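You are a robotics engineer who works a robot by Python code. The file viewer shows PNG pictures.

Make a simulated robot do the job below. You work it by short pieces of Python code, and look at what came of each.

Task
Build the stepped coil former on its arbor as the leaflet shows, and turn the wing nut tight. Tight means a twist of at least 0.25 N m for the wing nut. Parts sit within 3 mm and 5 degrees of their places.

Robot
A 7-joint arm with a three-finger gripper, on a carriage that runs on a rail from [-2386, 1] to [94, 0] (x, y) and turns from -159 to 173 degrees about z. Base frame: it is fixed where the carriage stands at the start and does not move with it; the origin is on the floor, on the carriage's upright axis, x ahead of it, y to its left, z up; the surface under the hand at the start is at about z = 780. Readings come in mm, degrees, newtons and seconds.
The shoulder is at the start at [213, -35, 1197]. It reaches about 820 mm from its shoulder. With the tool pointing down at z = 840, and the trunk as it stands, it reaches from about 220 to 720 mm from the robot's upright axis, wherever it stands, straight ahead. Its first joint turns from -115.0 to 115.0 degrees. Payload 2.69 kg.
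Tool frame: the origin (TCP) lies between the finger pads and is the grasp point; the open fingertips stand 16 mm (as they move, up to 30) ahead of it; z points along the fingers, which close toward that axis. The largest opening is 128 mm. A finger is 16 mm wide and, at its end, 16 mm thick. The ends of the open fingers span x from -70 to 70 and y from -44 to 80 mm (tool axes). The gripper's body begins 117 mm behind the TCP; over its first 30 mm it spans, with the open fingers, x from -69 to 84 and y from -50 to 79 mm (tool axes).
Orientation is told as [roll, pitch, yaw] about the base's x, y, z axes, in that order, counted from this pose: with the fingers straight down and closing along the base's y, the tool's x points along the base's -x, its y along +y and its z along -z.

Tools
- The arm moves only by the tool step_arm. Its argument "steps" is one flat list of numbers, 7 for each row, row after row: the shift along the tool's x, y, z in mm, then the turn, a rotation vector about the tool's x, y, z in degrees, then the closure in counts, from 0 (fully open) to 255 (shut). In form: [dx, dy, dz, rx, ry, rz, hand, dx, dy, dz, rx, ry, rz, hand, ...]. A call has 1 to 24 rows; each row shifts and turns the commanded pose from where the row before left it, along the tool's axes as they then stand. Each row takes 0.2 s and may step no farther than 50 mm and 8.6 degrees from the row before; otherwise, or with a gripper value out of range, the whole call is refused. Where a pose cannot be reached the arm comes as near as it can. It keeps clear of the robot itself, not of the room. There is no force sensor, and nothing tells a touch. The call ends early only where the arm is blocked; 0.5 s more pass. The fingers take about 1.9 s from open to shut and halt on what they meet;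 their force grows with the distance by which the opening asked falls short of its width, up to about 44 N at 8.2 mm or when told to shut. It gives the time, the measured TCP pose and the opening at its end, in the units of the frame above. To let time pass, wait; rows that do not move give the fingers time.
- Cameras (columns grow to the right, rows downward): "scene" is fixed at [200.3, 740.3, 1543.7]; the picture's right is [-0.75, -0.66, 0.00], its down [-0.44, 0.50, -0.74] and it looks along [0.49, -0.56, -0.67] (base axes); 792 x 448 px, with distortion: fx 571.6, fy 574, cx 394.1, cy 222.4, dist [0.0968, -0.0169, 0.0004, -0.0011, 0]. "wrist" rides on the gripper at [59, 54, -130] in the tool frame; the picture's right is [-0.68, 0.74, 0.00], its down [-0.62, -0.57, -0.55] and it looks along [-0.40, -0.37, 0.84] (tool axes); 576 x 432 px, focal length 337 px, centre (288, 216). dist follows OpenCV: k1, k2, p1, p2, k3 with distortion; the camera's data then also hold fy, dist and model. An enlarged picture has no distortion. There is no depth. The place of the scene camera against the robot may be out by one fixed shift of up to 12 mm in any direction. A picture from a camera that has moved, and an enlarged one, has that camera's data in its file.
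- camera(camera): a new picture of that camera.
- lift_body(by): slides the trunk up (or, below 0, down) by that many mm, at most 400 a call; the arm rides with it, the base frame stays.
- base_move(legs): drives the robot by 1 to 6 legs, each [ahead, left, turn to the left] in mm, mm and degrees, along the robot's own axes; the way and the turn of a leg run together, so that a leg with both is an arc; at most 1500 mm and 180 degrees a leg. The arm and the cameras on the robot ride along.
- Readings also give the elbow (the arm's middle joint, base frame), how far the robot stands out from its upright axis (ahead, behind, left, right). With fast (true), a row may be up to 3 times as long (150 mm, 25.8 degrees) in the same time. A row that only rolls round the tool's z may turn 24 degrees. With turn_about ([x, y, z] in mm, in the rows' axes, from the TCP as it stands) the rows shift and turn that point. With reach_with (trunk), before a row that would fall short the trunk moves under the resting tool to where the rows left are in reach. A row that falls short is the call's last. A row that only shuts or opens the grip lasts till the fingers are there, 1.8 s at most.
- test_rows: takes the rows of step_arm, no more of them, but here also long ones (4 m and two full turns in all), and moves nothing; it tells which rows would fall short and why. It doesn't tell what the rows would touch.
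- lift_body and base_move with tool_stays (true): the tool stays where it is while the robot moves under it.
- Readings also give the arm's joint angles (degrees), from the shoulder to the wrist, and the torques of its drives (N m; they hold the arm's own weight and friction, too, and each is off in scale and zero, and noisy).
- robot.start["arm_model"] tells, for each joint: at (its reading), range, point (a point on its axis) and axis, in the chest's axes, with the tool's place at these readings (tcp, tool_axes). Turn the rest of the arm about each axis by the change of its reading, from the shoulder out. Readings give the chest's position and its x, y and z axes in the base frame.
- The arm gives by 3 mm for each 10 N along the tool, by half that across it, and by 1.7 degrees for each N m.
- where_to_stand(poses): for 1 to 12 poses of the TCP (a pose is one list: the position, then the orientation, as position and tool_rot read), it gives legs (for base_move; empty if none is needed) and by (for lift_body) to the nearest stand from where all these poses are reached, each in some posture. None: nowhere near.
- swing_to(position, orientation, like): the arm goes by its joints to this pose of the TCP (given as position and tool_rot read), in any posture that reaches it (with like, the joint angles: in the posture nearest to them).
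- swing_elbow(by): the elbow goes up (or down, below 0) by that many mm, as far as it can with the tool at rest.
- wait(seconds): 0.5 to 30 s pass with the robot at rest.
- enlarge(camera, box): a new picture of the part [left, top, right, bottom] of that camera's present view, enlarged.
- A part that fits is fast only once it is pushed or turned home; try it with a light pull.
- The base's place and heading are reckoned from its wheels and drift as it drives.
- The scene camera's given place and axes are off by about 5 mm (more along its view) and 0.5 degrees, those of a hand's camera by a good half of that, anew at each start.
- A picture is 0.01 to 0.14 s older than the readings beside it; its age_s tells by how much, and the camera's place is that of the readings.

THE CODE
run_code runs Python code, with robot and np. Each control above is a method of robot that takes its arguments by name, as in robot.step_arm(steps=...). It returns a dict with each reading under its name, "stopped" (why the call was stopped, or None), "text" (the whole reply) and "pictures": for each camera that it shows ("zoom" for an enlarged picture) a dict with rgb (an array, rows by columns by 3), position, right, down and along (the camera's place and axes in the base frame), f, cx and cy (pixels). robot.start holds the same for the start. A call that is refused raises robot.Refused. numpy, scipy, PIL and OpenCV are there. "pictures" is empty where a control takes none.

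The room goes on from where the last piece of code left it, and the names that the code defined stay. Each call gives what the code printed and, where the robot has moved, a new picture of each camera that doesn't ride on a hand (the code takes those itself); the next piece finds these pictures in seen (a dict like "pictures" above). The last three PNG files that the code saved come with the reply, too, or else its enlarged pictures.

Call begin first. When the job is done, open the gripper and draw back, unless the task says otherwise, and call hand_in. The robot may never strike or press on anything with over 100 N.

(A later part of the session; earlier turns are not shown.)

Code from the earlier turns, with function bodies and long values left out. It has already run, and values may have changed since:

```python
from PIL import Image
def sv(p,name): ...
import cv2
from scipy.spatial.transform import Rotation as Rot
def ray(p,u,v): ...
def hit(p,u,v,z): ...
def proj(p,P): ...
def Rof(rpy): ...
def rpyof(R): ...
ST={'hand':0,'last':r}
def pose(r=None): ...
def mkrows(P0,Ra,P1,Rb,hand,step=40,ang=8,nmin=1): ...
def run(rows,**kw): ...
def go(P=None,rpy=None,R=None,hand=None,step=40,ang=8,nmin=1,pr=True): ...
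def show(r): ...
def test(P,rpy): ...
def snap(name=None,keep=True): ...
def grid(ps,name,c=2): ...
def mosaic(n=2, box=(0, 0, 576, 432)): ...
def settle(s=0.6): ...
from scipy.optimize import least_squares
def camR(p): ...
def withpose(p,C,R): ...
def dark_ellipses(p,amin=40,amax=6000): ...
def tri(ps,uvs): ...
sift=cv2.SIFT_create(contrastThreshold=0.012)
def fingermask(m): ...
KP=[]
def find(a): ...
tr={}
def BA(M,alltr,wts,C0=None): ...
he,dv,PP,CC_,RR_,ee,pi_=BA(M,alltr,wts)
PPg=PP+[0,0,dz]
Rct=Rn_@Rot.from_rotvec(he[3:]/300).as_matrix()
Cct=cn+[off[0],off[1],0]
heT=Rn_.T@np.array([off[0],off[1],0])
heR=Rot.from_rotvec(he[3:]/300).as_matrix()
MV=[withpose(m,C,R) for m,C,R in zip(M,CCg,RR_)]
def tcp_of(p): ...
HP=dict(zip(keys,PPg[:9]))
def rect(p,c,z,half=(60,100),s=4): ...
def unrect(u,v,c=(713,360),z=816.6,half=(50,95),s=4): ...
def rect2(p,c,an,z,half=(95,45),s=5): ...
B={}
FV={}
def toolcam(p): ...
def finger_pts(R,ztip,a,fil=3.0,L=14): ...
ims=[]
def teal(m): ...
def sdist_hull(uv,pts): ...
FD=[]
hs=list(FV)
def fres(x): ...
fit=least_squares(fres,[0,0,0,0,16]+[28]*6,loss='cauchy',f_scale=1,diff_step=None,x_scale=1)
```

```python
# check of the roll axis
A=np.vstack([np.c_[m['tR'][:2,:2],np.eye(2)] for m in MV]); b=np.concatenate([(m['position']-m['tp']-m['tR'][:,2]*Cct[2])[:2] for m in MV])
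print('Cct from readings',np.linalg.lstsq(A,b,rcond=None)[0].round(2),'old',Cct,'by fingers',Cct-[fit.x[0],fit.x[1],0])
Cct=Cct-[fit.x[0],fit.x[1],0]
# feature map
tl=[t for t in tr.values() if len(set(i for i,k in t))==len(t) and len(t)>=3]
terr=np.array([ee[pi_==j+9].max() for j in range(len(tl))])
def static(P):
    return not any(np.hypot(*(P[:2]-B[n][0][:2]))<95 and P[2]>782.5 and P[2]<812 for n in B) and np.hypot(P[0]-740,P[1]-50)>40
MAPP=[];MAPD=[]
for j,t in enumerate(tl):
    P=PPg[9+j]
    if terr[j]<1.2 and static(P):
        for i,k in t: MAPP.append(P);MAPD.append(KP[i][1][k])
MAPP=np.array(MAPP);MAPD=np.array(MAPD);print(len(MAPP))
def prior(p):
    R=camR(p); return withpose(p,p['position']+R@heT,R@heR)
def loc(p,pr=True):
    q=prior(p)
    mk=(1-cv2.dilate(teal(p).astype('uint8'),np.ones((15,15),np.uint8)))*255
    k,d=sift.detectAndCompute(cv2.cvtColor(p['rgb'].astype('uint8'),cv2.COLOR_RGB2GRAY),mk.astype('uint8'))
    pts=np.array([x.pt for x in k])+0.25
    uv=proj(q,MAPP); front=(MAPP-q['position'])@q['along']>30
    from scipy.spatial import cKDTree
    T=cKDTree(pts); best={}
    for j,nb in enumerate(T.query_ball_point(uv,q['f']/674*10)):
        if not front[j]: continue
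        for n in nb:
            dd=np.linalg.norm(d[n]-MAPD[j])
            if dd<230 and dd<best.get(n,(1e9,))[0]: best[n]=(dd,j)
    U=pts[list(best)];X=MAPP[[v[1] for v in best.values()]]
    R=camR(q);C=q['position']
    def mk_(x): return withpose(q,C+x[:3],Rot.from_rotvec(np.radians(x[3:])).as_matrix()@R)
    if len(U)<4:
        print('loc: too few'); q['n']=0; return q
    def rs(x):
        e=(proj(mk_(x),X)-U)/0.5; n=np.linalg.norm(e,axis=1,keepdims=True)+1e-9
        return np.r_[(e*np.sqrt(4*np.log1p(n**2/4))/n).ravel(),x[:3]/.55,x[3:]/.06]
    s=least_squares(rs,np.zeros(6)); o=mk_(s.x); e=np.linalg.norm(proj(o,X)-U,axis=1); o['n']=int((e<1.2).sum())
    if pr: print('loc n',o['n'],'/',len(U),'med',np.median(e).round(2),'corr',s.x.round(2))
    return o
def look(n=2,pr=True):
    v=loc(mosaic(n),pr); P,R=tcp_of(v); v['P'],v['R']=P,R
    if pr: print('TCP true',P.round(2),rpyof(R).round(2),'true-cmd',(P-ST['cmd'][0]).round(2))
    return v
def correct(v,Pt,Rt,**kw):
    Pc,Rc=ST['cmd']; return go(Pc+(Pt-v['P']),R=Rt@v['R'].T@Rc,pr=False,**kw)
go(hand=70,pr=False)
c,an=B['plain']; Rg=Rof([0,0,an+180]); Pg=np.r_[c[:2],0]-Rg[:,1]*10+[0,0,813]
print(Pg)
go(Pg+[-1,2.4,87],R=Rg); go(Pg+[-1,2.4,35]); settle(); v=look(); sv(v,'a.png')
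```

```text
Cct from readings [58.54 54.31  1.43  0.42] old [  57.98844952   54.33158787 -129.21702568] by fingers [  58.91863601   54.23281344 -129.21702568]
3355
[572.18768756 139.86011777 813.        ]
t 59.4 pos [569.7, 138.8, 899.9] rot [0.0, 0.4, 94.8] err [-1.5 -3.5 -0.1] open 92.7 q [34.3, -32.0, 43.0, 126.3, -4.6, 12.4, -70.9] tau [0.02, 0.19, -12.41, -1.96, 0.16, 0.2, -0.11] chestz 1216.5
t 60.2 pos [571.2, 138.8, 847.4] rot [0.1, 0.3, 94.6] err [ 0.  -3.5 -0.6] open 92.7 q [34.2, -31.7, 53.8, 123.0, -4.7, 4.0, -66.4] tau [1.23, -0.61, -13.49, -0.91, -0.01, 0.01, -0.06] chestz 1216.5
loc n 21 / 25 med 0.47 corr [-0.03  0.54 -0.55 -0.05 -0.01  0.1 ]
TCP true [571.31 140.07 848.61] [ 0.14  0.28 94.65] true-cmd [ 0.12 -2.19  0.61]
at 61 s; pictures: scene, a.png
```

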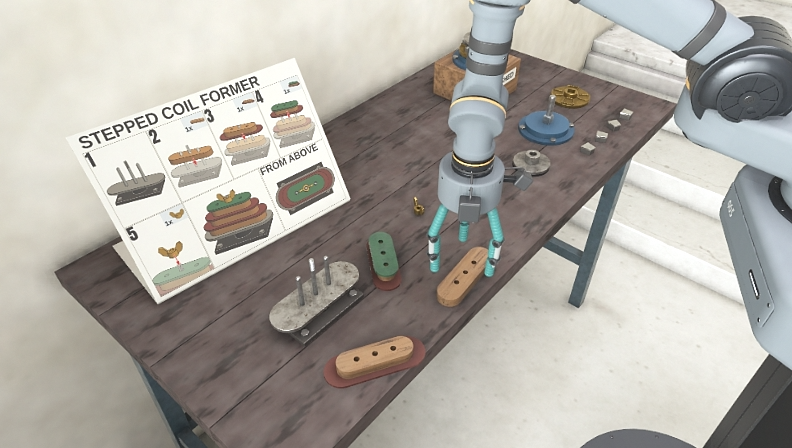

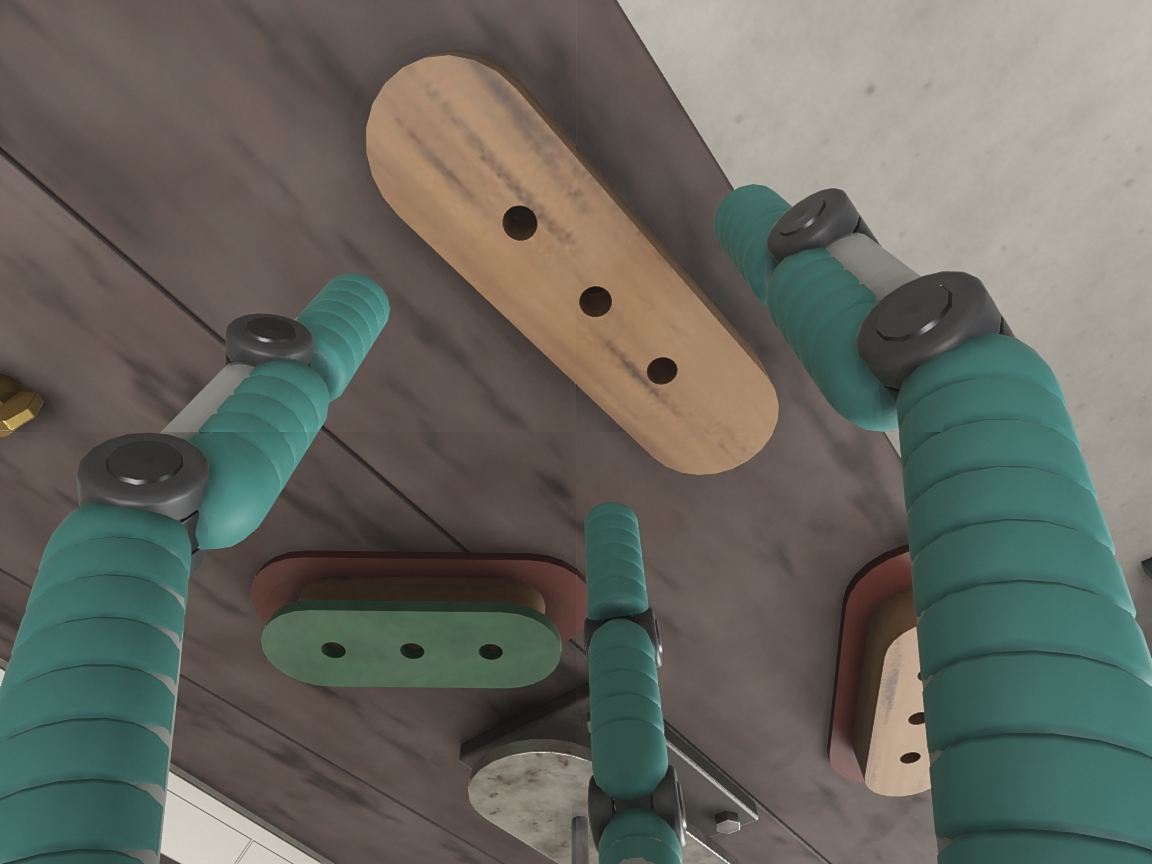

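```python
go(ST['cmd'][0]+[0,0,70])
r=robot.lift_body(by=-90,tool_stays=True); ST['last']=r; show(r); print(r['stopped'])
settle(); v=look()
```

```text
t 61.6 pos [569.7, 138.8, 917.2] rot [-0.1, 0.3, 94.7] err [-1.5 -3.5 -0.8] open 92.7 q [33.8, -31.5, 39.5, 127.1, -5.0, 15.5, -72.0] tau [0.04, 0.19, -12.25, -2.14, 0.06, 0.22, -0.1] chestz 1216.4
t 63.5 pos [570.2, 140.1, 917.6] rot [0.0, 0.3, 94.7] err [-1.  -2.2 -0.4] open 92.7 q [34.4, -32.2, 23.3, 124.5, -10.1, 37.5, -78.2] tau [0.52, -0.38, -10.88, -3.46, 0.16, 0.0, -0.05] chestz 1127.7
None
loc n 72 / 80 med 0.37 corr [-0.36  0.32 -0.37  0.03 -0.01 -0.01]
TCP true [570.88 140.64 918.07] [ 0.08  0.26 94.68] true-cmd [-0.31 -1.62  0.07]
at 64 s; pictures: scene, 202_zoom.png, 203_zoom.png, 204_zoom.png
```

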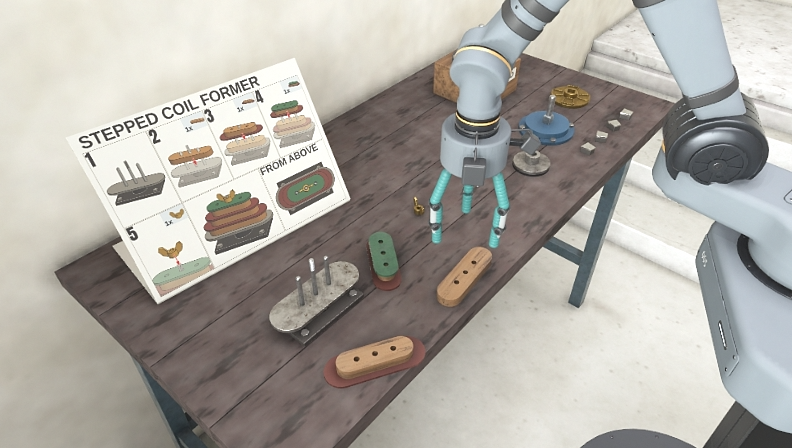

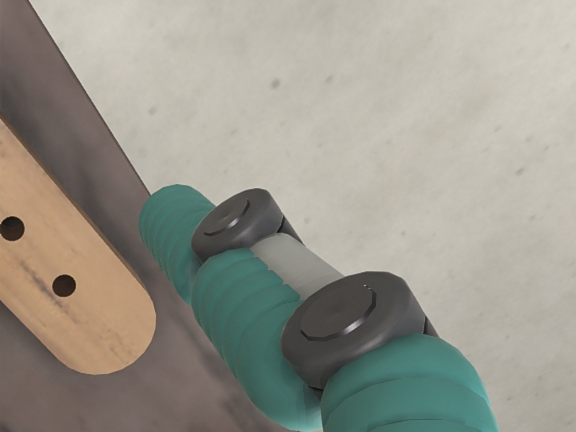

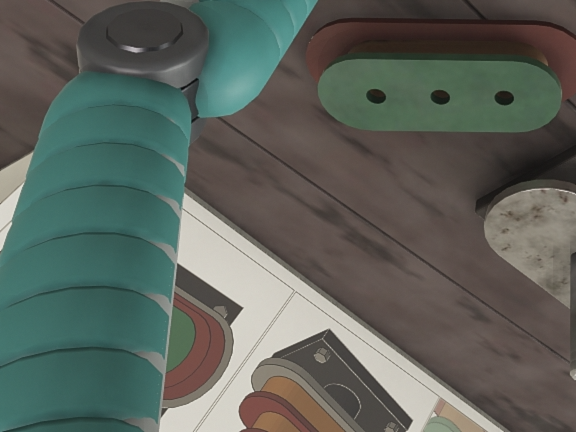

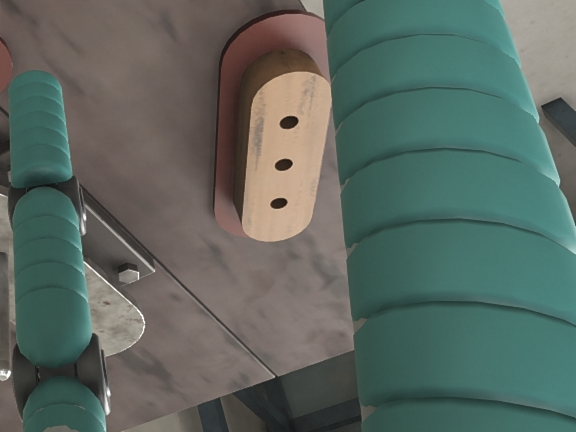

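```python
correct(v,Pg+[0,0,25],Rg); show(settle()); v=look()
correct(v,Pg+[0,0,0.5],Rg,step=10); show(settle()); v=look(); sv(v,'a.png')
```

```text
t 65.8 pos [569.9, 139.1, 839.1] rot [-0.1, 0.1, 95.2] err [-2.6 -2.4  1.2] open 92.7 q [35.1, -33.0, 37.5, 126.8, -4.9, 18.1, -73.7] tau [0.56, -0.16, -12.51, -2.21, 0.07, 0.1, -0.07] chestz 1127.8
loc n 14 / 21 med 0.39 corr [-0.26  0.39  0.34 -0.01 -0.01  0.02]
TCP true [570.81 139.69 839.13] [-0.02  0.01 95.16] true-cmd [-1.68 -1.79  1.2 ]
t 67.4 pos [571.7, 138.9, 811.9] rot [-0.1, 0.0, 94.6] err [-2.2 -2.7 -0.4] open 92.7 q [35.1, -32.9, 42.9, 125.8, -3.7, 13.0, -71.8] tau [0.6, -0.22, -12.86, -1.79, 0.08, 0.09, -0.09] chestz 1127.8
loc n 3 / 6 med 1.04 corr [-0.38  0.92  0.32  0.03 -0.01  0.04]
TCP true [571.7  139.5  812.86] [-0.11  0.05 94.63] true-cmd [-2.16 -2.15  0.56]
at 67 s; pictures: scene, a.png
```

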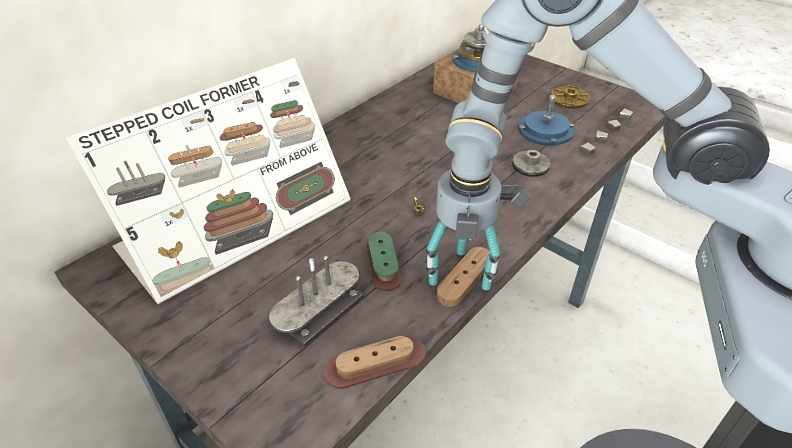

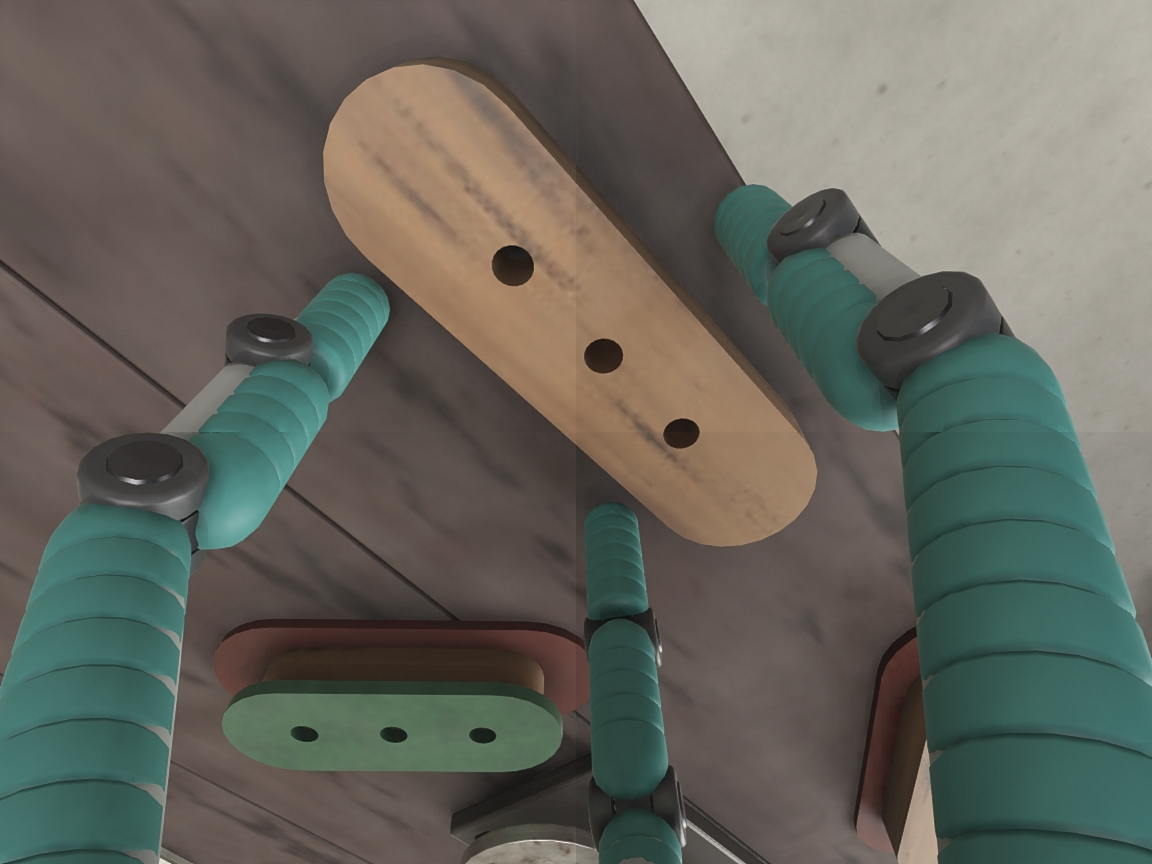

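```python
DIM={'plain':(150,44,18),'red':(125,38,22),'green':(114,44,27)}
def outline(n,L=None,W=None,holes=True):
    if L is None: L,W,_=DIM[n]
    s=(L-W)/2; P=[];N=[];w=[]
    for x in np.arange(-s+2,s-1,2.0):
        for sg in(1,-1): P.append([x,sg*W/2,0]);N.append([0,sg,0]);w.append(1)
    for a in np.radians(np.arange(-80,81,8)):
        for sg in(1,-1): P.append([sg*(s+(W/2-.12)*np.cos(a)),(W/2-.12)*np.sin(a),0]);N.append([sg*np.cos(a),np.sin(a),0]);w.append(.4)
    if holes:
        for k in(-1,0,1):
            for a in np.radians(np.arange(0,360,12)):
                P.append([30*k+4.62*np.cos(a),4.62*np.sin(a),0]);N.append([-np.cos(a),-np.sin(a),0]);w.append(1)
    return np.array(P),np.array(N),np.array(w)
def edges(p,Pw,Nw,rng,minstr=6):
    g=cv2.GaussianBlur(p['rgb'].astype('float32'),(0,0),0.8)
    tm=cv2.dilate(teal(p).astype('uint8'),np.ones((7,7),np.uint8))
    u=proj(p,Pw); T=np.cross(Nw,[0,0,1]) if Nw.shape[1]==3 else None
    t=proj(p,Pw+T*.1)-u; t/=np.linalg.norm(t,axis=1,keepdims=True); n=np.c_[-t[:,1],t[:,0]]
    n*=np.sign(((proj(p,Pw+Nw*.1)-u)*n).sum(1))[:,None]
    s=np.arange(-rng,rng+.01,.25); X=u[:,None]+s[None,:,None]*n[:,None]-.5
    prof=sum(cv2.remap(g,(X[...,0]+k*t[:,:1]).astype('float32'),(X[...,1]+k*t[:,1:]).astype('float32'),cv2.INTER_LINEAR) for k in(-1,0,1))/3
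    gr=np.linalg.norm(prof[:,4:]-prof[:,:-4],axis=2); j=gr.argmax(1); st=gr.max(1)
    q=u+s[j+2][:,None]*n; H,W=g.shape[:2]
    ok=(st>minstr)&(j>0)&(j<gr.shape[1]-1)&(q[:,0]>3)&(q[:,0]<W-3)&(q[:,1]>3)&(q[:,1]<H-3)
    ok&=tm[np.clip(q[:,1].astype(int),0,H-1),np.clip(q[:,0].astype(int),0,W-1)]==0
    return q,n,ok
def fitblock(p,n,c,R,rngs=(12,6,3,2),pr=True,model=None):
    P,N,w=model or outline(n); c=np.array(c,float)
    for rng in rngs:
        q,nn,ok=edges(p,c+P@R.T,N@R.T,rng)
        def rs(x):
            Rr=Rot.from_rotvec(np.radians(x[3:])).as_matrix()@R
            return np.r_[((proj(p,c+x[:3]+P[ok]@Rr.T)-q[ok])*nn[ok]).sum(1)*w[ok],x*.02]
        s=least_squares(rs,np.zeros(6),loss='cauchy',f_scale=max(.4,rng/6)); c=c+s.x[:3];R=Rot.from_rotvec(np.radians(s.x[3:])).as_matrix()@R
    if pr: print(n,'centre',c.round(2),'rpy',Rot.from_matrix(R).as_euler('xyz',degrees=True).round(2),'n',ok.sum(),'/',len(ok),'med',np.median(np.abs(s.fun[:-6])).round(2))
    return c,R
def Rz(a): return Rot.from_euler('z',a,degrees=True).as_matrix()
def draw(p,pts,col=(255,0,0),im=None,r=1):
    im=p['rgb'].astype('uint8').copy() if im is None else im
    for u in proj(p,pts):
        if np.abs(u).max()<5000: cv2.circle(im,tuple(np.round((u-.5)*8).astype(int).tolist()),r*8,col,-1,cv2.LINE_AA,3)
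    return im
def inhand(v,c,R): return v['R'].T@(c-v['P']),v['R'].T@R
bc,bR=fitblock(v,'plain',B['plain'][0],Rz(B['plain'][1])); print(B['plain'],inhand(v,bc,bR)[0])
r=go(hand=122); r=go(hand=142); show(settle()); v=look()
bc,bR=fitblock(v,'plain',bc,bR); IH=inhand(v,bc,bR); print(IH[0])
Image.fromarray(draw(v,bc+outline('plain')[0]@bR.T)).save('a.png')
```

```text
plain centre [561.3  138.36 798.95] rpy [  0.14  -0.05 -85.19] n 236 / 236 med 0.03
(array([562.22212488, 139.0309252 , 798.5622105 ]), np.float64(-85.24361542034717)) [ 0.28204755 10.4866139  13.89198812]
t 68.3 pos [571.8, 138.9, 811.9] rot [-0.1, 0.0, 94.6] err [-2.1 -2.7 -0.4] open 66.3 q [35.1, -32.9, 42.9, 125.8, -3.7, 13.0, -71.8] tau [0.47, -0.26, -12.69, -1.89, 0.08, 0.11, -0.07] chestz 1127.8
t 69.0 pos [571.6, 139.4, 811.9] rot [-0.1, 0.1, 94.6] err [-2.3 -2.2 -0.4] open 63.7 q [35.1, -32.9, 42.9, 125.7, -3.7, 13.1, -71.9] tau [0.73, -0.2, -12.8, -2.01, 0.15, 0.26, -0.08] chestz 1127.8
t 69.6 pos [571.6, 139.4, 811.9] rot [-0.1, 0.1, 94.6] err [-2.3 -2.2 -0.4] open 63.7 q [35.1, -32.9, 42.9, 125.7, -3.6, 13.1, -71.9] tau [0.58, -0.23, -12.8, -1.93, 0.07, 0.05, -0.06] chestz 1127.8
loc n 5 / 9 med 0.53 corr [0.19 1.25 0.26 0.03 0.03 0.03]
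TCP true [572.11 139.71 812.92] [-0.03  0.05 94.62] true-cmd [-1.76 -1.94  0.62]
plain centre [562.3  138.65 798.86] rpy [  0.11  -0.06 -85.6 ] n 184 / 236 med 0.03
[ 0.25001147  9.86451847 14.05733978]
at 70 s; pictures: scene, a.png
```

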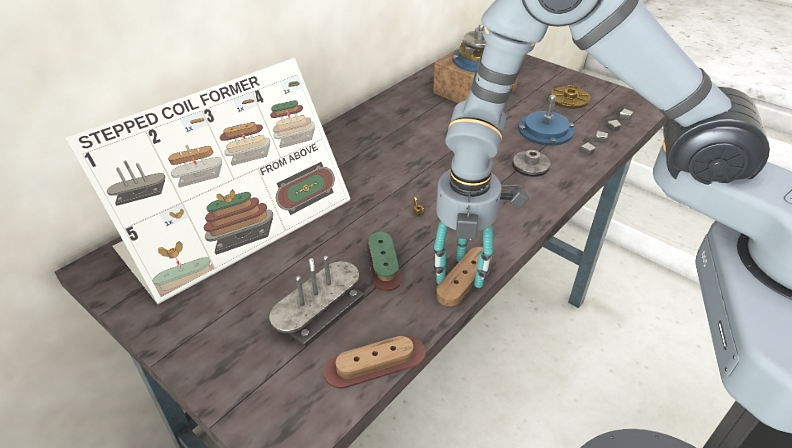

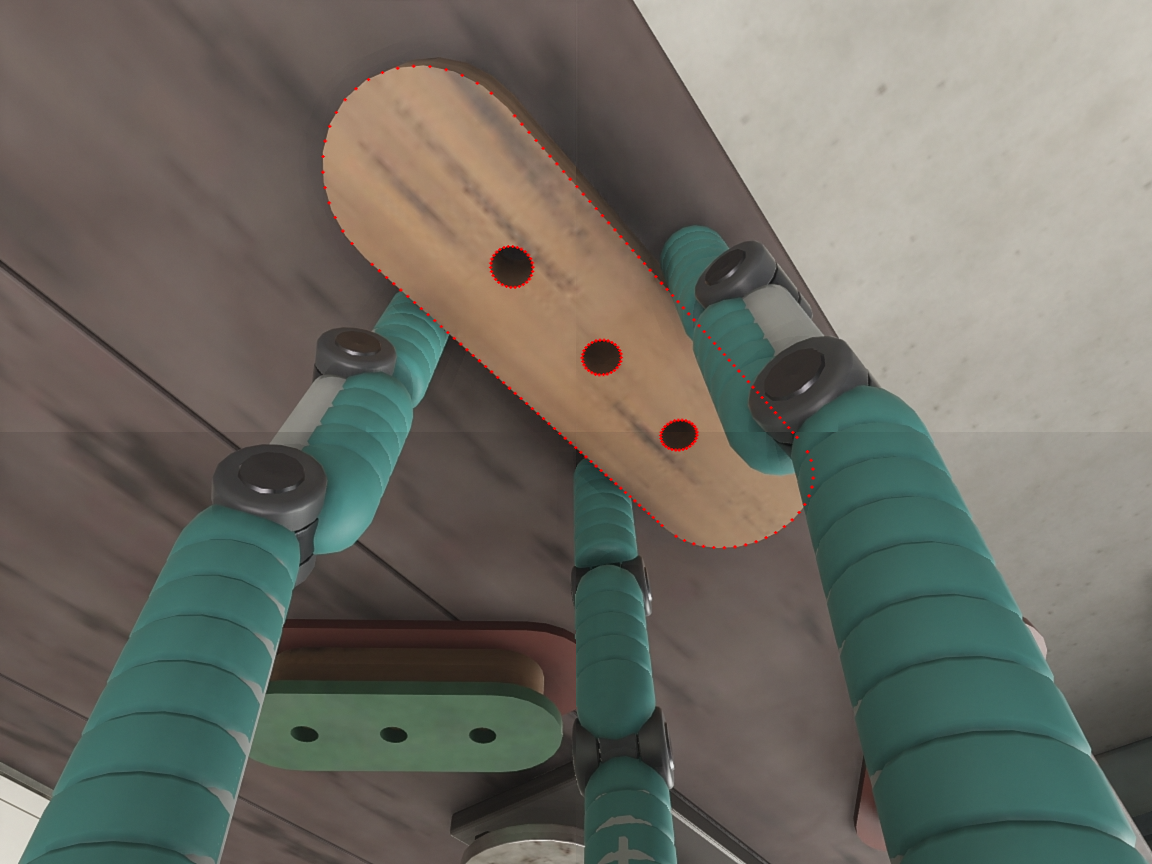

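```python
platemodel=outline(None,180,66,holes=False)
for i in (0,1,2,7,8,9,10,11,12):
    fitblock(MV[i],'plate',[715.1,360,816.6],Rz(89.64),rngs=(5,3,2),model=platemodel)
go(ST['cmd'][0]+[0,0,20],step=10); go(ST['cmd'][0]+[0,0,125])
AC=np.array([715.1,360.0]); AA=89.64
def target(IH,ztop,flip=True,c=None):
    Rb=Rz(AA+180*flip); Rt=Rb@IH[1].T; return np.r_[AC if c is None else c,ztop]-Rt@IH[0],Rt
Pt,Rt=target(IH,897+18+18); print(Pt,rpyof(Rt))
go(Pt+[-1,2,10],R=Rt,step=30); go(Pt+[-1,2,0]); show(settle()); v=look()
bc,bR=fitblock(v,'plain',v['P']+v['R']@IH[0],v['R']@IH[1]); IH=inhand(v,bc,bR); print(IH[0])
def circ(c,r,z,n=24): t=np.linspace(0,2*np.pi,n,endpoint=False); return np.c_[c[0]+r*np.cos(t),c[1]+r*np.sin(t),np.full(n,z)]
PINS=[(AC+k*30*Rz(AA)[:2,0],z) for k,z in((-1,880.4),(0,897),(1,880.4))]
def over(v,extra=None):
    im=draw(v,np.r_[AC,816.6]+platemodel[0]@Rz(AA).T,(0,0,255))
    for c,z in PINS: im=draw(v,circ(c,4,816.6,12),(0,255,0),im)
    if extra is not None: im=draw(v,extra,(255,0,0),im)
    return im
Image.fromarray(over(v,bc+outline('plain')[0]@bR.T)).save('a.png')
```

```text
plate centre [715.32 360.45 814.32] rpy [ 0.34 -0.8  89.84] n 154 / 154 med 0.24
plate centre [715.48 360.27 815.09] rpy [-0.32 -0.52 89.89] n 153 / 154 med 0.11
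plate centre [715.31 360.02 816.23] rpy [ 0.08  0.03 89.75] n 145 / 154 med 0.02
plate centre [715.02 358.84 816.61] rpy [-2.36 -2.14 89.31] n 147 / 154 med 0.22
plate centre [714.92 358.59 816.57] rpy [-3.65 -1.81 89.53] n 137 / 154 med 0.22
plate centre [715.36 359.51 816.24] rpy [ 1.78 -0.51 89.83] n 154 / 154 med 0.2
plate centre [715.38 359.76 816.  ] rpy [-0.09  0.06 89.71] n 142 / 154 med 0.01
plate centre [715.38 359.87 816.28] rpy [-0.27  0.03 89.74] n 142 / 154 med 0.2
plate centre [715.61 360.35 815.83] rpy [-0.61 -0.21 89.95] n 138 / 154 med 0.01
t 70.4 pos [571.5, 138.8, 831.8] rot [-0.1, 0.0, 94.6] err [-2.4 -2.8 -0.5] open 63.7 q [35.0, -32.7, 39.0, 126.3, -4.6, 17.0, -73.0] tau [0.05, 0.0, -12.34, -2.53, 0.03, 0.19, -0.09] chestz 1127.8
t 71.7 pos [572.1, 140.9, 956.7] rot [0.0, 0.2, 94.6] err [-1.8 -0.7 -0.6] open 63.7 q [33.5, -30.8, 17.8, 121.4, -12.6, 47.5, -81.8] tau [0.05, 0.14, -10.75, -4.44, 0.01, 0.07, -0.04] chestz 1127.8
[724.98508879 360.22312019 947.0433354 ] [ 0.08156591 -0.0122024  89.86146473]
t 74.2 pos [722.6, 360.9, 955.2] rot [0.2, 0.3, 89.9] err [-1.4 -1.3 -1.8] open 63.7 q [0.8, -3.8, 66.7, 25.2, -34.4, 107.3, -93.1] tau [0.83, -0.74, -19.44, -5.23, 0.18, 0.02, -0.03] chestz 1127.8
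t 74.8 pos [723.8, 361.0, 946.3] rot [0.2, 0.3, 89.9] err [-0.2 -1.2 -0.7] open 63.7 q [1.8, -5.0, 66.6, 28.0, -32.6, 103.6, -91.2] tau [0.84, -0.57, -19.44, -5.17, 0.11, 0.04, -0.04] chestz 1127.8
t 75.4 pos [723.7, 361.3, 946.4] rot [0.2, 0.3, 89.9] err [-0.3 -0.9 -0.6] open 63.7 q [1.8, -5.1, 66.5, 28.0, -32.6, 103.6, -91.2] tau [0.43, -0.24, -19.26, -5.55, 0.06, 0.14, -0.07] chestz 1127.8
loc n 78 / 95 med 0.41 corr [-0.26 -0.28  0.08  0.03  0.02 -0.03]
TCP true [724.28 361.15 945.57] [ 0.2   0.3  89.91] true-cmd [ 0.3  -1.07 -1.48]
plain centre [714.37 360.81 931.51] rpy [ -0.26  -0.28 -90.26] n 178 / 236 med 0.08
[ 0.28574387  9.85941734 14.08746187]
at 75 s; pictures: scene, a.png
```

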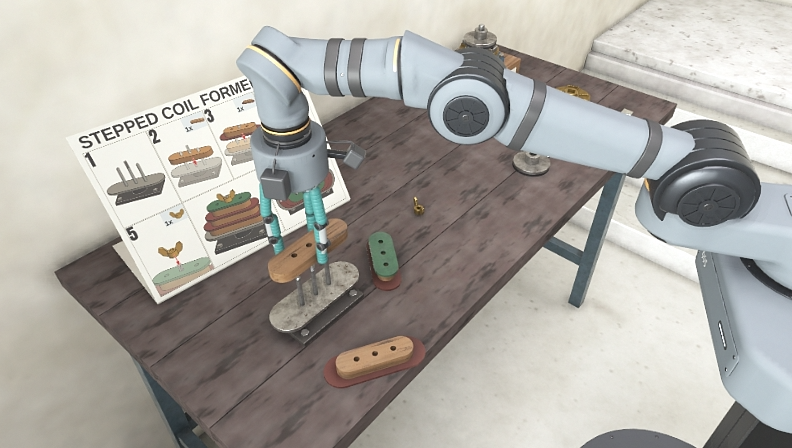

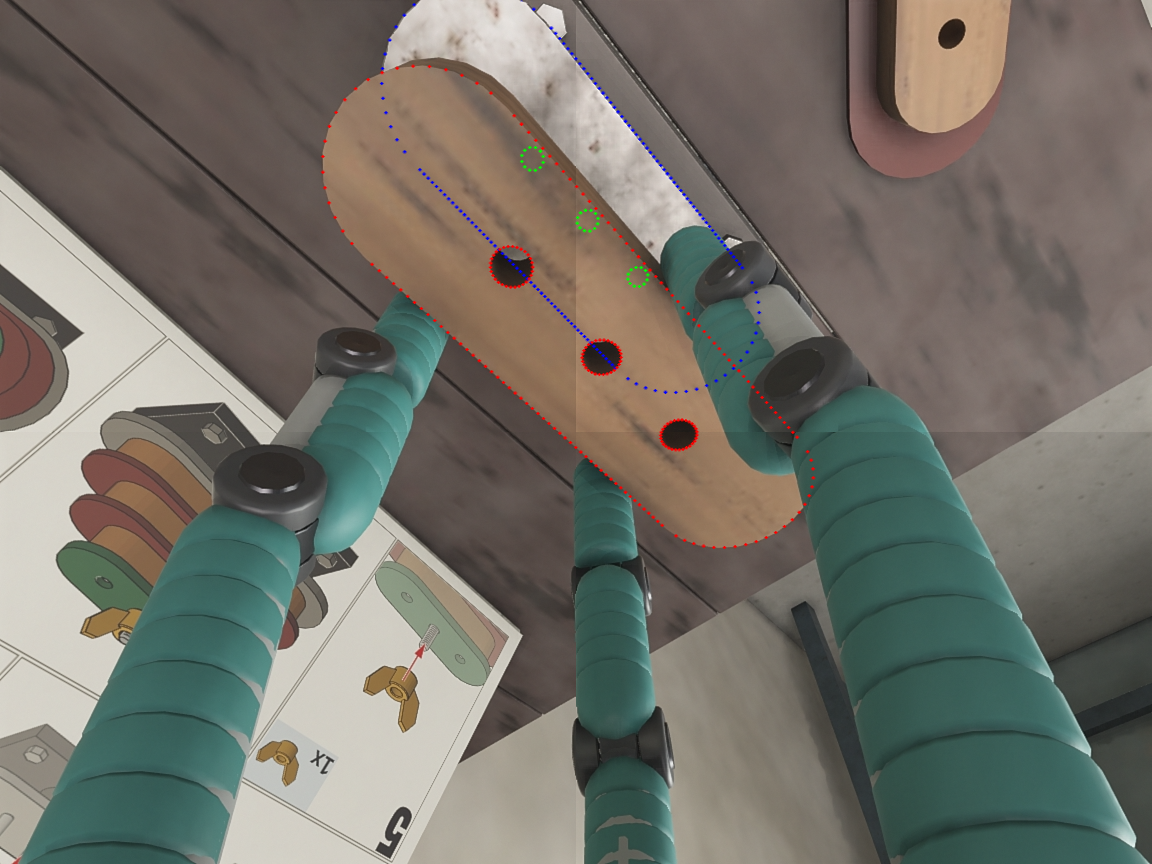

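```python
AC=np.array([715.22,359.98]); AA=89.7
PINS=[(AC+k*30*Rz(AA)[:2,0],z) for k,z in((-1,880.4),(0,897),(1,880.4))]
def meas(n,pr=True):
    global v,IH,bc,bR
    v=look(pr=False)
    bc,bR=fitblock(v,n,v['P']+v['R']@IH[0],v['R']@IH[1],pr=False); IH=inhand(v,bc,bR)
    bot=bc-bR[:,2]*DIM[n][2]; e=Rot.from_matrix(bR).as_euler('xyz',degrees=True)
    if pr: print('n',v['n'],'top',bc.round(2),'bottom err',(bot[:2]-AC).round(2),'zbot',bot[2].round(2),'tilt',e[:2].round(2),'dyaw',round((e[2]-AA+90)%180-90,2),'IH',IH[0].round(2),'true-cmd',(v['P']-ST['cmd'][0]).round(2),'tau',ST['last']['joint torques'][:4])
    return bot
def servo(n,zbot,gain=1.0,step=10,flip=True):
    Pt,Rt=target(IH,zbot+DIM[n][2],flip)
    Pc,Rc=ST['cmd']; d=Pt-v['P']; d[:2]*=gain
    dR=Rot.from_rotvec(Rot.from_matrix(Rt@v['R'].T).as_rotvec()*gain).as_matrix()
    go(Pc+d,R=dR@Rc,step=step,pr=False); settle(); return meas(n)
servo('plain',904); servo('plain',900); servo('plain',899)
z=robot.enlarge(camera='scene',box=[260,225,370,310])['pictures']['zoom']; sv(z,'a.png')
```

```text
n 75 top [715.21 359.63 922.29] bottom err [ 0.03 -0.33] zbot 904.29 tilt [0.11 0.06] dyaw 0.02 IH [ 0.28  9.86 14.07] true-cmd [ 0.27 -1.43 -1.19] tau [0.39, -0.04, -19.11, -5.7]
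n 78 top [714.51 359.24 917.55] bottom err [-0.69 -0.74] zbot 899.55 tilt [0.06 0.01] dyaw 0.06 IH [ 0.29  9.87 14.04] true-cmd [-0.46 -2.16 -1.66] tau [0.58, -0.09, -19.37, -5.88]
n 67 top [715.5  359.87 917.54] bottom err [ 0.3 -0.1] zbot 899.54 tilt [0.08 0.05] dyaw 0.02 IH [ 0.29  9.87 14.05] true-cmd [-0.2  -2.28 -1.1 ] tau [0.62, -0.31, -19.19, -5.53]
at 79 s; pictures: scene, a.png
```

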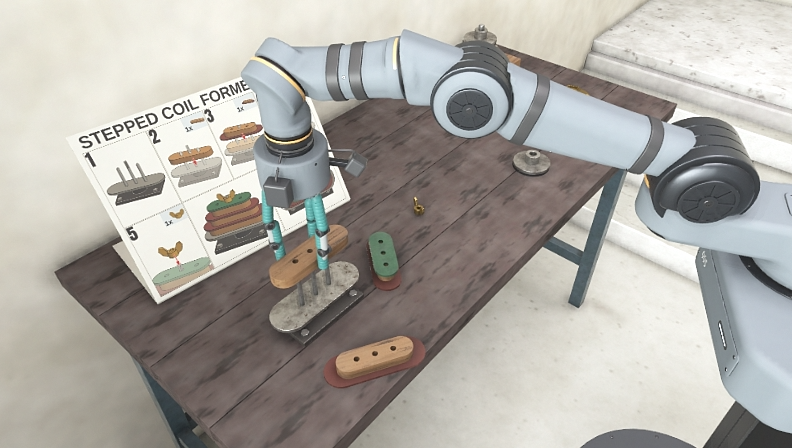

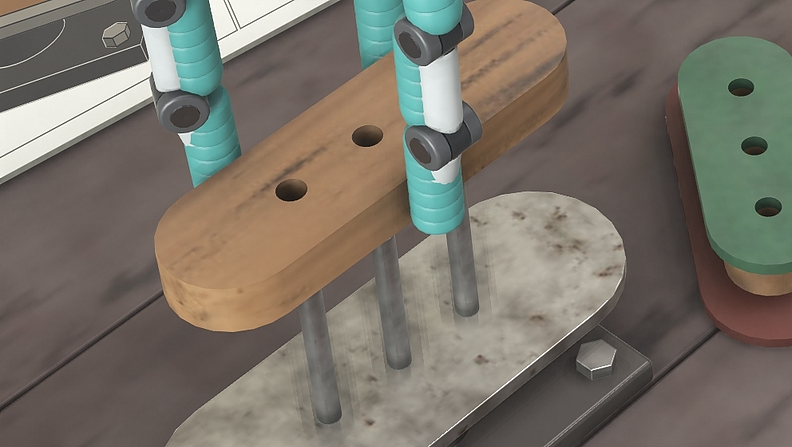

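```python
def down(n,zs,gain=0.6):
    ih0=IH[0].copy()
    for zb in zs:
        b=servo(n,zb,gain=gain,step=3)
        if b[2]-zb>1.6 or np.abs(IH[0]-ih0).max()>0.8:
            print('HELD UP at',zb); return False
    return True
ok=down('plain',[895,890,883,878,873])
z=robot.enlarge(camera='scene',box=[260,235,370,320])['pictures']['zoom']; sv(z,'a.png'); sv(v,'b.png')
```

```text
n 82 top [715.02 360.7  913.85] bottom err [-0.17  0.74] zbot 895.85 tilt [0.08 0.06] dyaw 0.03 IH [ 0.29  9.86 14.06] true-cmd [-0.53 -1.52 -0.22] tau [0.48, -0.18, -19.26, -5.6]
n 82 top [715.25 359.05 907.5 ] bottom err [ 0.06 -0.91] zbot 889.5 tilt [0.09 0.06] dyaw 0.03 IH [ 0.29  9.87 14.07] true-cmd [-0.43 -2.74 -0.71] tau [0.45, -0.2, -19.17, -5.59]
n 75 top [715.41 360.29 900.3 ] bottom err [0.24 0.35] zbot 882.3 tilt [0.18 0.12] dyaw 0.06 IH [ 0.29  9.86 14.1 ] true-cmd [-0.28 -2.06 -1.36] tau [0.57, -0.3, -19.3, -5.57]
n 61 top [715.52 359.55 896.07] bottom err [ 0.24 -0.52] zbot 878.07 tilt [-0.21 -0.27] dyaw 0.03 IH [ 0.28  9.86 14.09] true-cmd [ 0.02 -2.55 -1.33] tau [0.37, -0.27, -19.34, -5.49]
n 69 top [714.61 360.58 890.51] bottom err [-0.68  0.51] zbot 872.51 tilt [-0.2  -0.31] dyaw 0.03 IH [ 0.28  9.87 14.05] true-cmd [-0.7  -1.72 -1.88] tau [0.03, -0.43, -19.48, -5.58]
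at 85 s; pictures: scene, a.png, b.png
```

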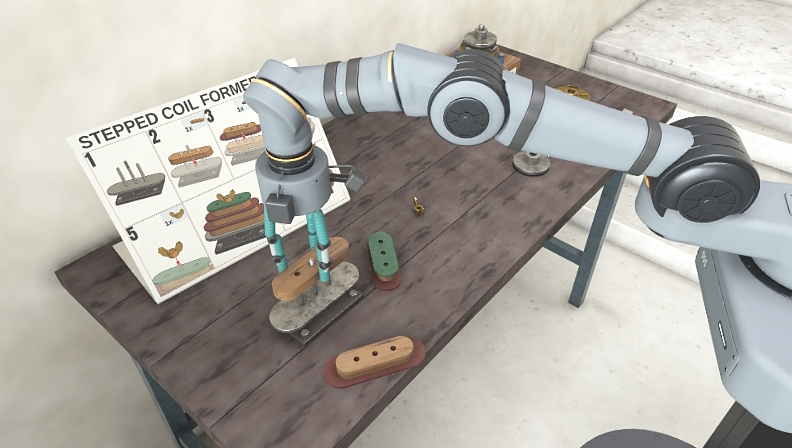

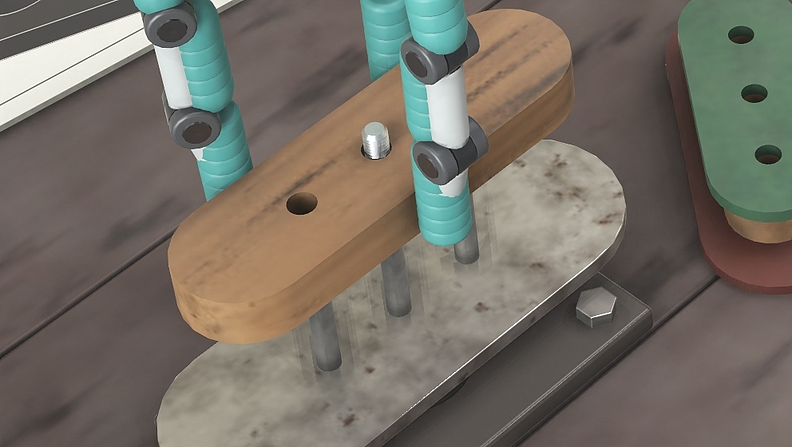

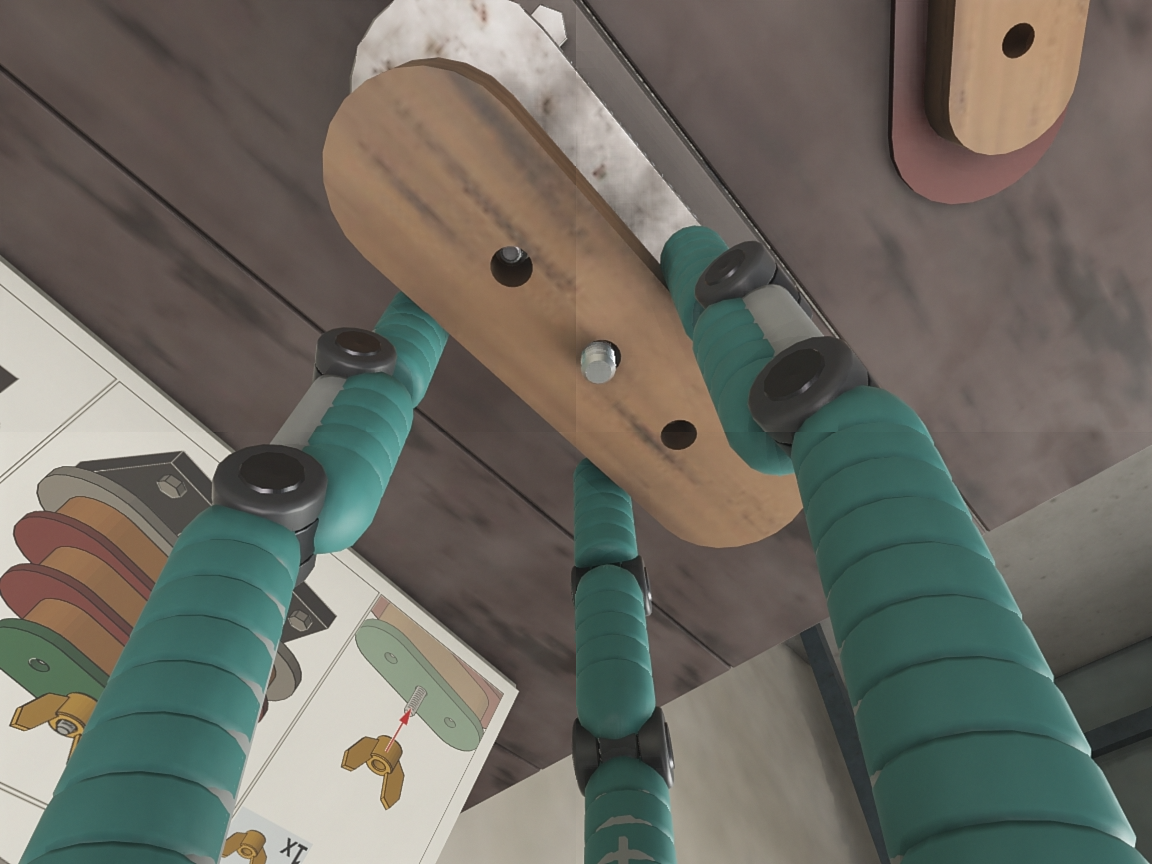

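```python
ok=down('plain',[862,850,838,826,819],gain=0.4)
if ok: servo('plain',816.2,gain=0.3,step=3)
z=robot.enlarge(camera='scene',box=[260,255,370,340])['pictures']['zoom']; sv(z,'a.png')
```

```text
n 56 top [714.65 359.58 880.35] bottom err [-0.63 -0.29] zbot 862.35 tilt [-0.19  0.35] dyaw 0.02 IH [ 0.28  9.85 14.07] true-cmd [-0.9  -2.62 -1.55] tau [-0.13, -0.57, -19.06, -5.15]
n 53 top [714.94 359.76 868.27] bottom err [-0.27 -0.22] zbot 850.27 tilt [0.04 0.  ] dyaw -0.01 IH [ 0.32  9.88 14.  ] true-cmd [-0.86 -2.51 -1.34] tau [0.5, -0.24, -19.34, -5.6]
n 51 top [715.59 360.34 856.19] bottom err [0.4  0.38] zbot 838.19 tilt [0.09 0.07] dyaw 0.03 IH [ 0.31  9.88 14.04] true-cmd [-0.33 -2.03 -1.09] tau [0.5, -0.24, -19.45, -5.52]
n 36 top [715.45 359.26 844.54] bottom err [ 0.3  -0.71] zbot 826.54 tilt [0.22 0.01] dyaw 0.02 IH [ 0.28  9.88 14.04] true-cmd [-0.34 -2.99 -0.53] tau [0.52, -0.17, -19.44, -5.5]
n 35 top [715.45 360.   836.28] bottom err [2.88 0.08] zbot 818.48 tilt [8.47 0.21] dyaw 0.07 IH [ 0.21  9.63 14.16] true-cmd [-0.51 -2.61 -1.1 ] tau [0.54, -0.25, -19.58, -5.43]
n 31 top [715.39 359.96 837.5 ] bottom err [ 5.47 -0.22] zbot 820.3 tilt [17.12 -0.56] dyaw -0.07 IH [ 0.66 10.35 11.99] true-cmd [ 0.2  -2.22  1.09] tau [0.15, -0.42, -17.66, -4.6]
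at 96 s; pictures: scene, a.png
```

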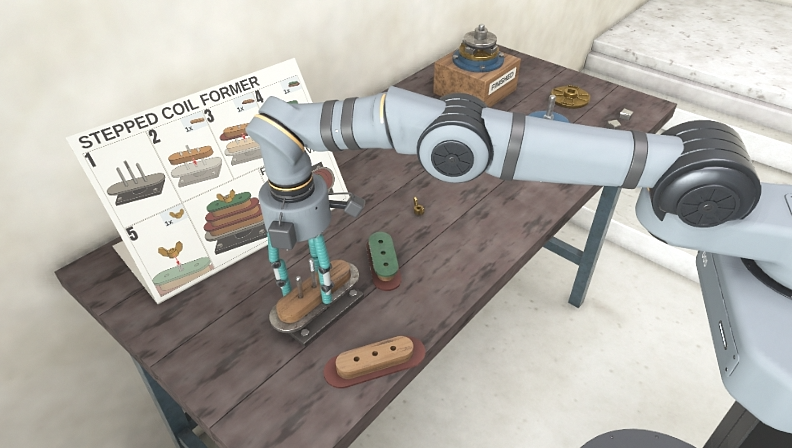

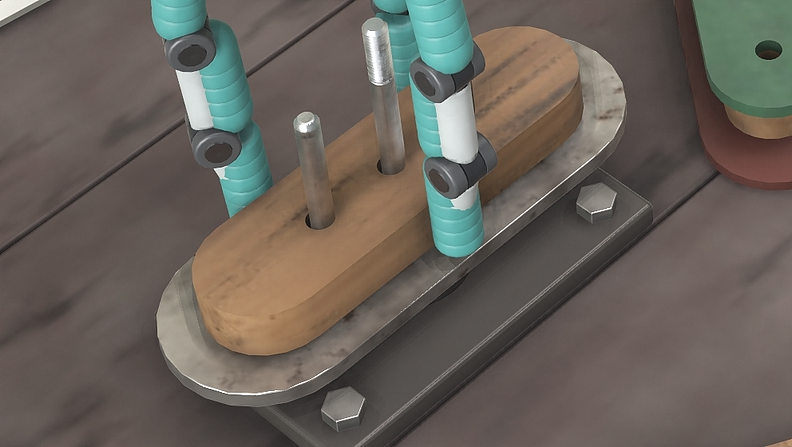

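```python
print(rpyof(ST['cmd'][1]).round(2),rpyof(v['R']).round(2))
vprev=v
go(hand=85); go(ST['cmd'][0]+[0,0,25],rpy=[0,0,89.8],step=10); go(ST['cmd'][0]+[0,0,85]); settle()
v=look(); c1,R1=fitblock(v,'plain',np.r_[AC,834.6],Rz(AA),rngs=(5,3,2))
Image.fromarray(over(v,c1+outline('plain')[0]@R1.T)).save('a.png'); sv(vprev,'b.png')
```

```text
[ 2.66 -0.09 89.59] [ 2.61  0.   89.84]
t 96.5 pos [723.5, 360.7, 847.1] rot [2.6, 0.0, 89.9] err [-2.6 -2.1 -0.8] open 84.7 q [2.3, -4.8, 77.8, 27.3, -26.1, 92.0, -87.1] tau [0.56, -0.23, -19.64, -5.14, 0.13, 0.18, -0.07] chestz 1127.8
t 97.6 pos [723.9, 360.0, 871.4] rot [-0.1, 0.3, 89.9] err [-2.2 -2.8 -1.5] open 84.7 q [5.4, -9.8, 69.6, 39.5, -24.7, 84.2, -81.8] tau [-0.53, 0.01, -18.72, -5.51, 0.09, 0.22, -0.1] chestz 1127.8
t 98.7 pos [724.4, 361.7, 955.0] rot [-0.1, 0.3, 89.9] err [-1.7 -1.1 -2.9] open 84.7 q [0.1, -2.7, 67.4, 23.7, -34.8, 108.0, -93.9] tau [-0.07, -0.01, -18.75, -5.46, 0.0, 0.22, -0.1] chestz 1127.8
loc n 63 / 75 med 0.42 corr [ 0.88  0.67 -1.56 -0.01  0.04  0.05]
TCP true [725.53 360.9  954.88] [-0.05  0.28 89.88] true-cmd [-0.54 -1.91 -3.04]
plain centre [714.64 360.09 834.13] rpy [ 0.14  0.1  89.61] n 196 / 236 med 0.1
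at 99 s; pictures: scene, a.png, b.png
```

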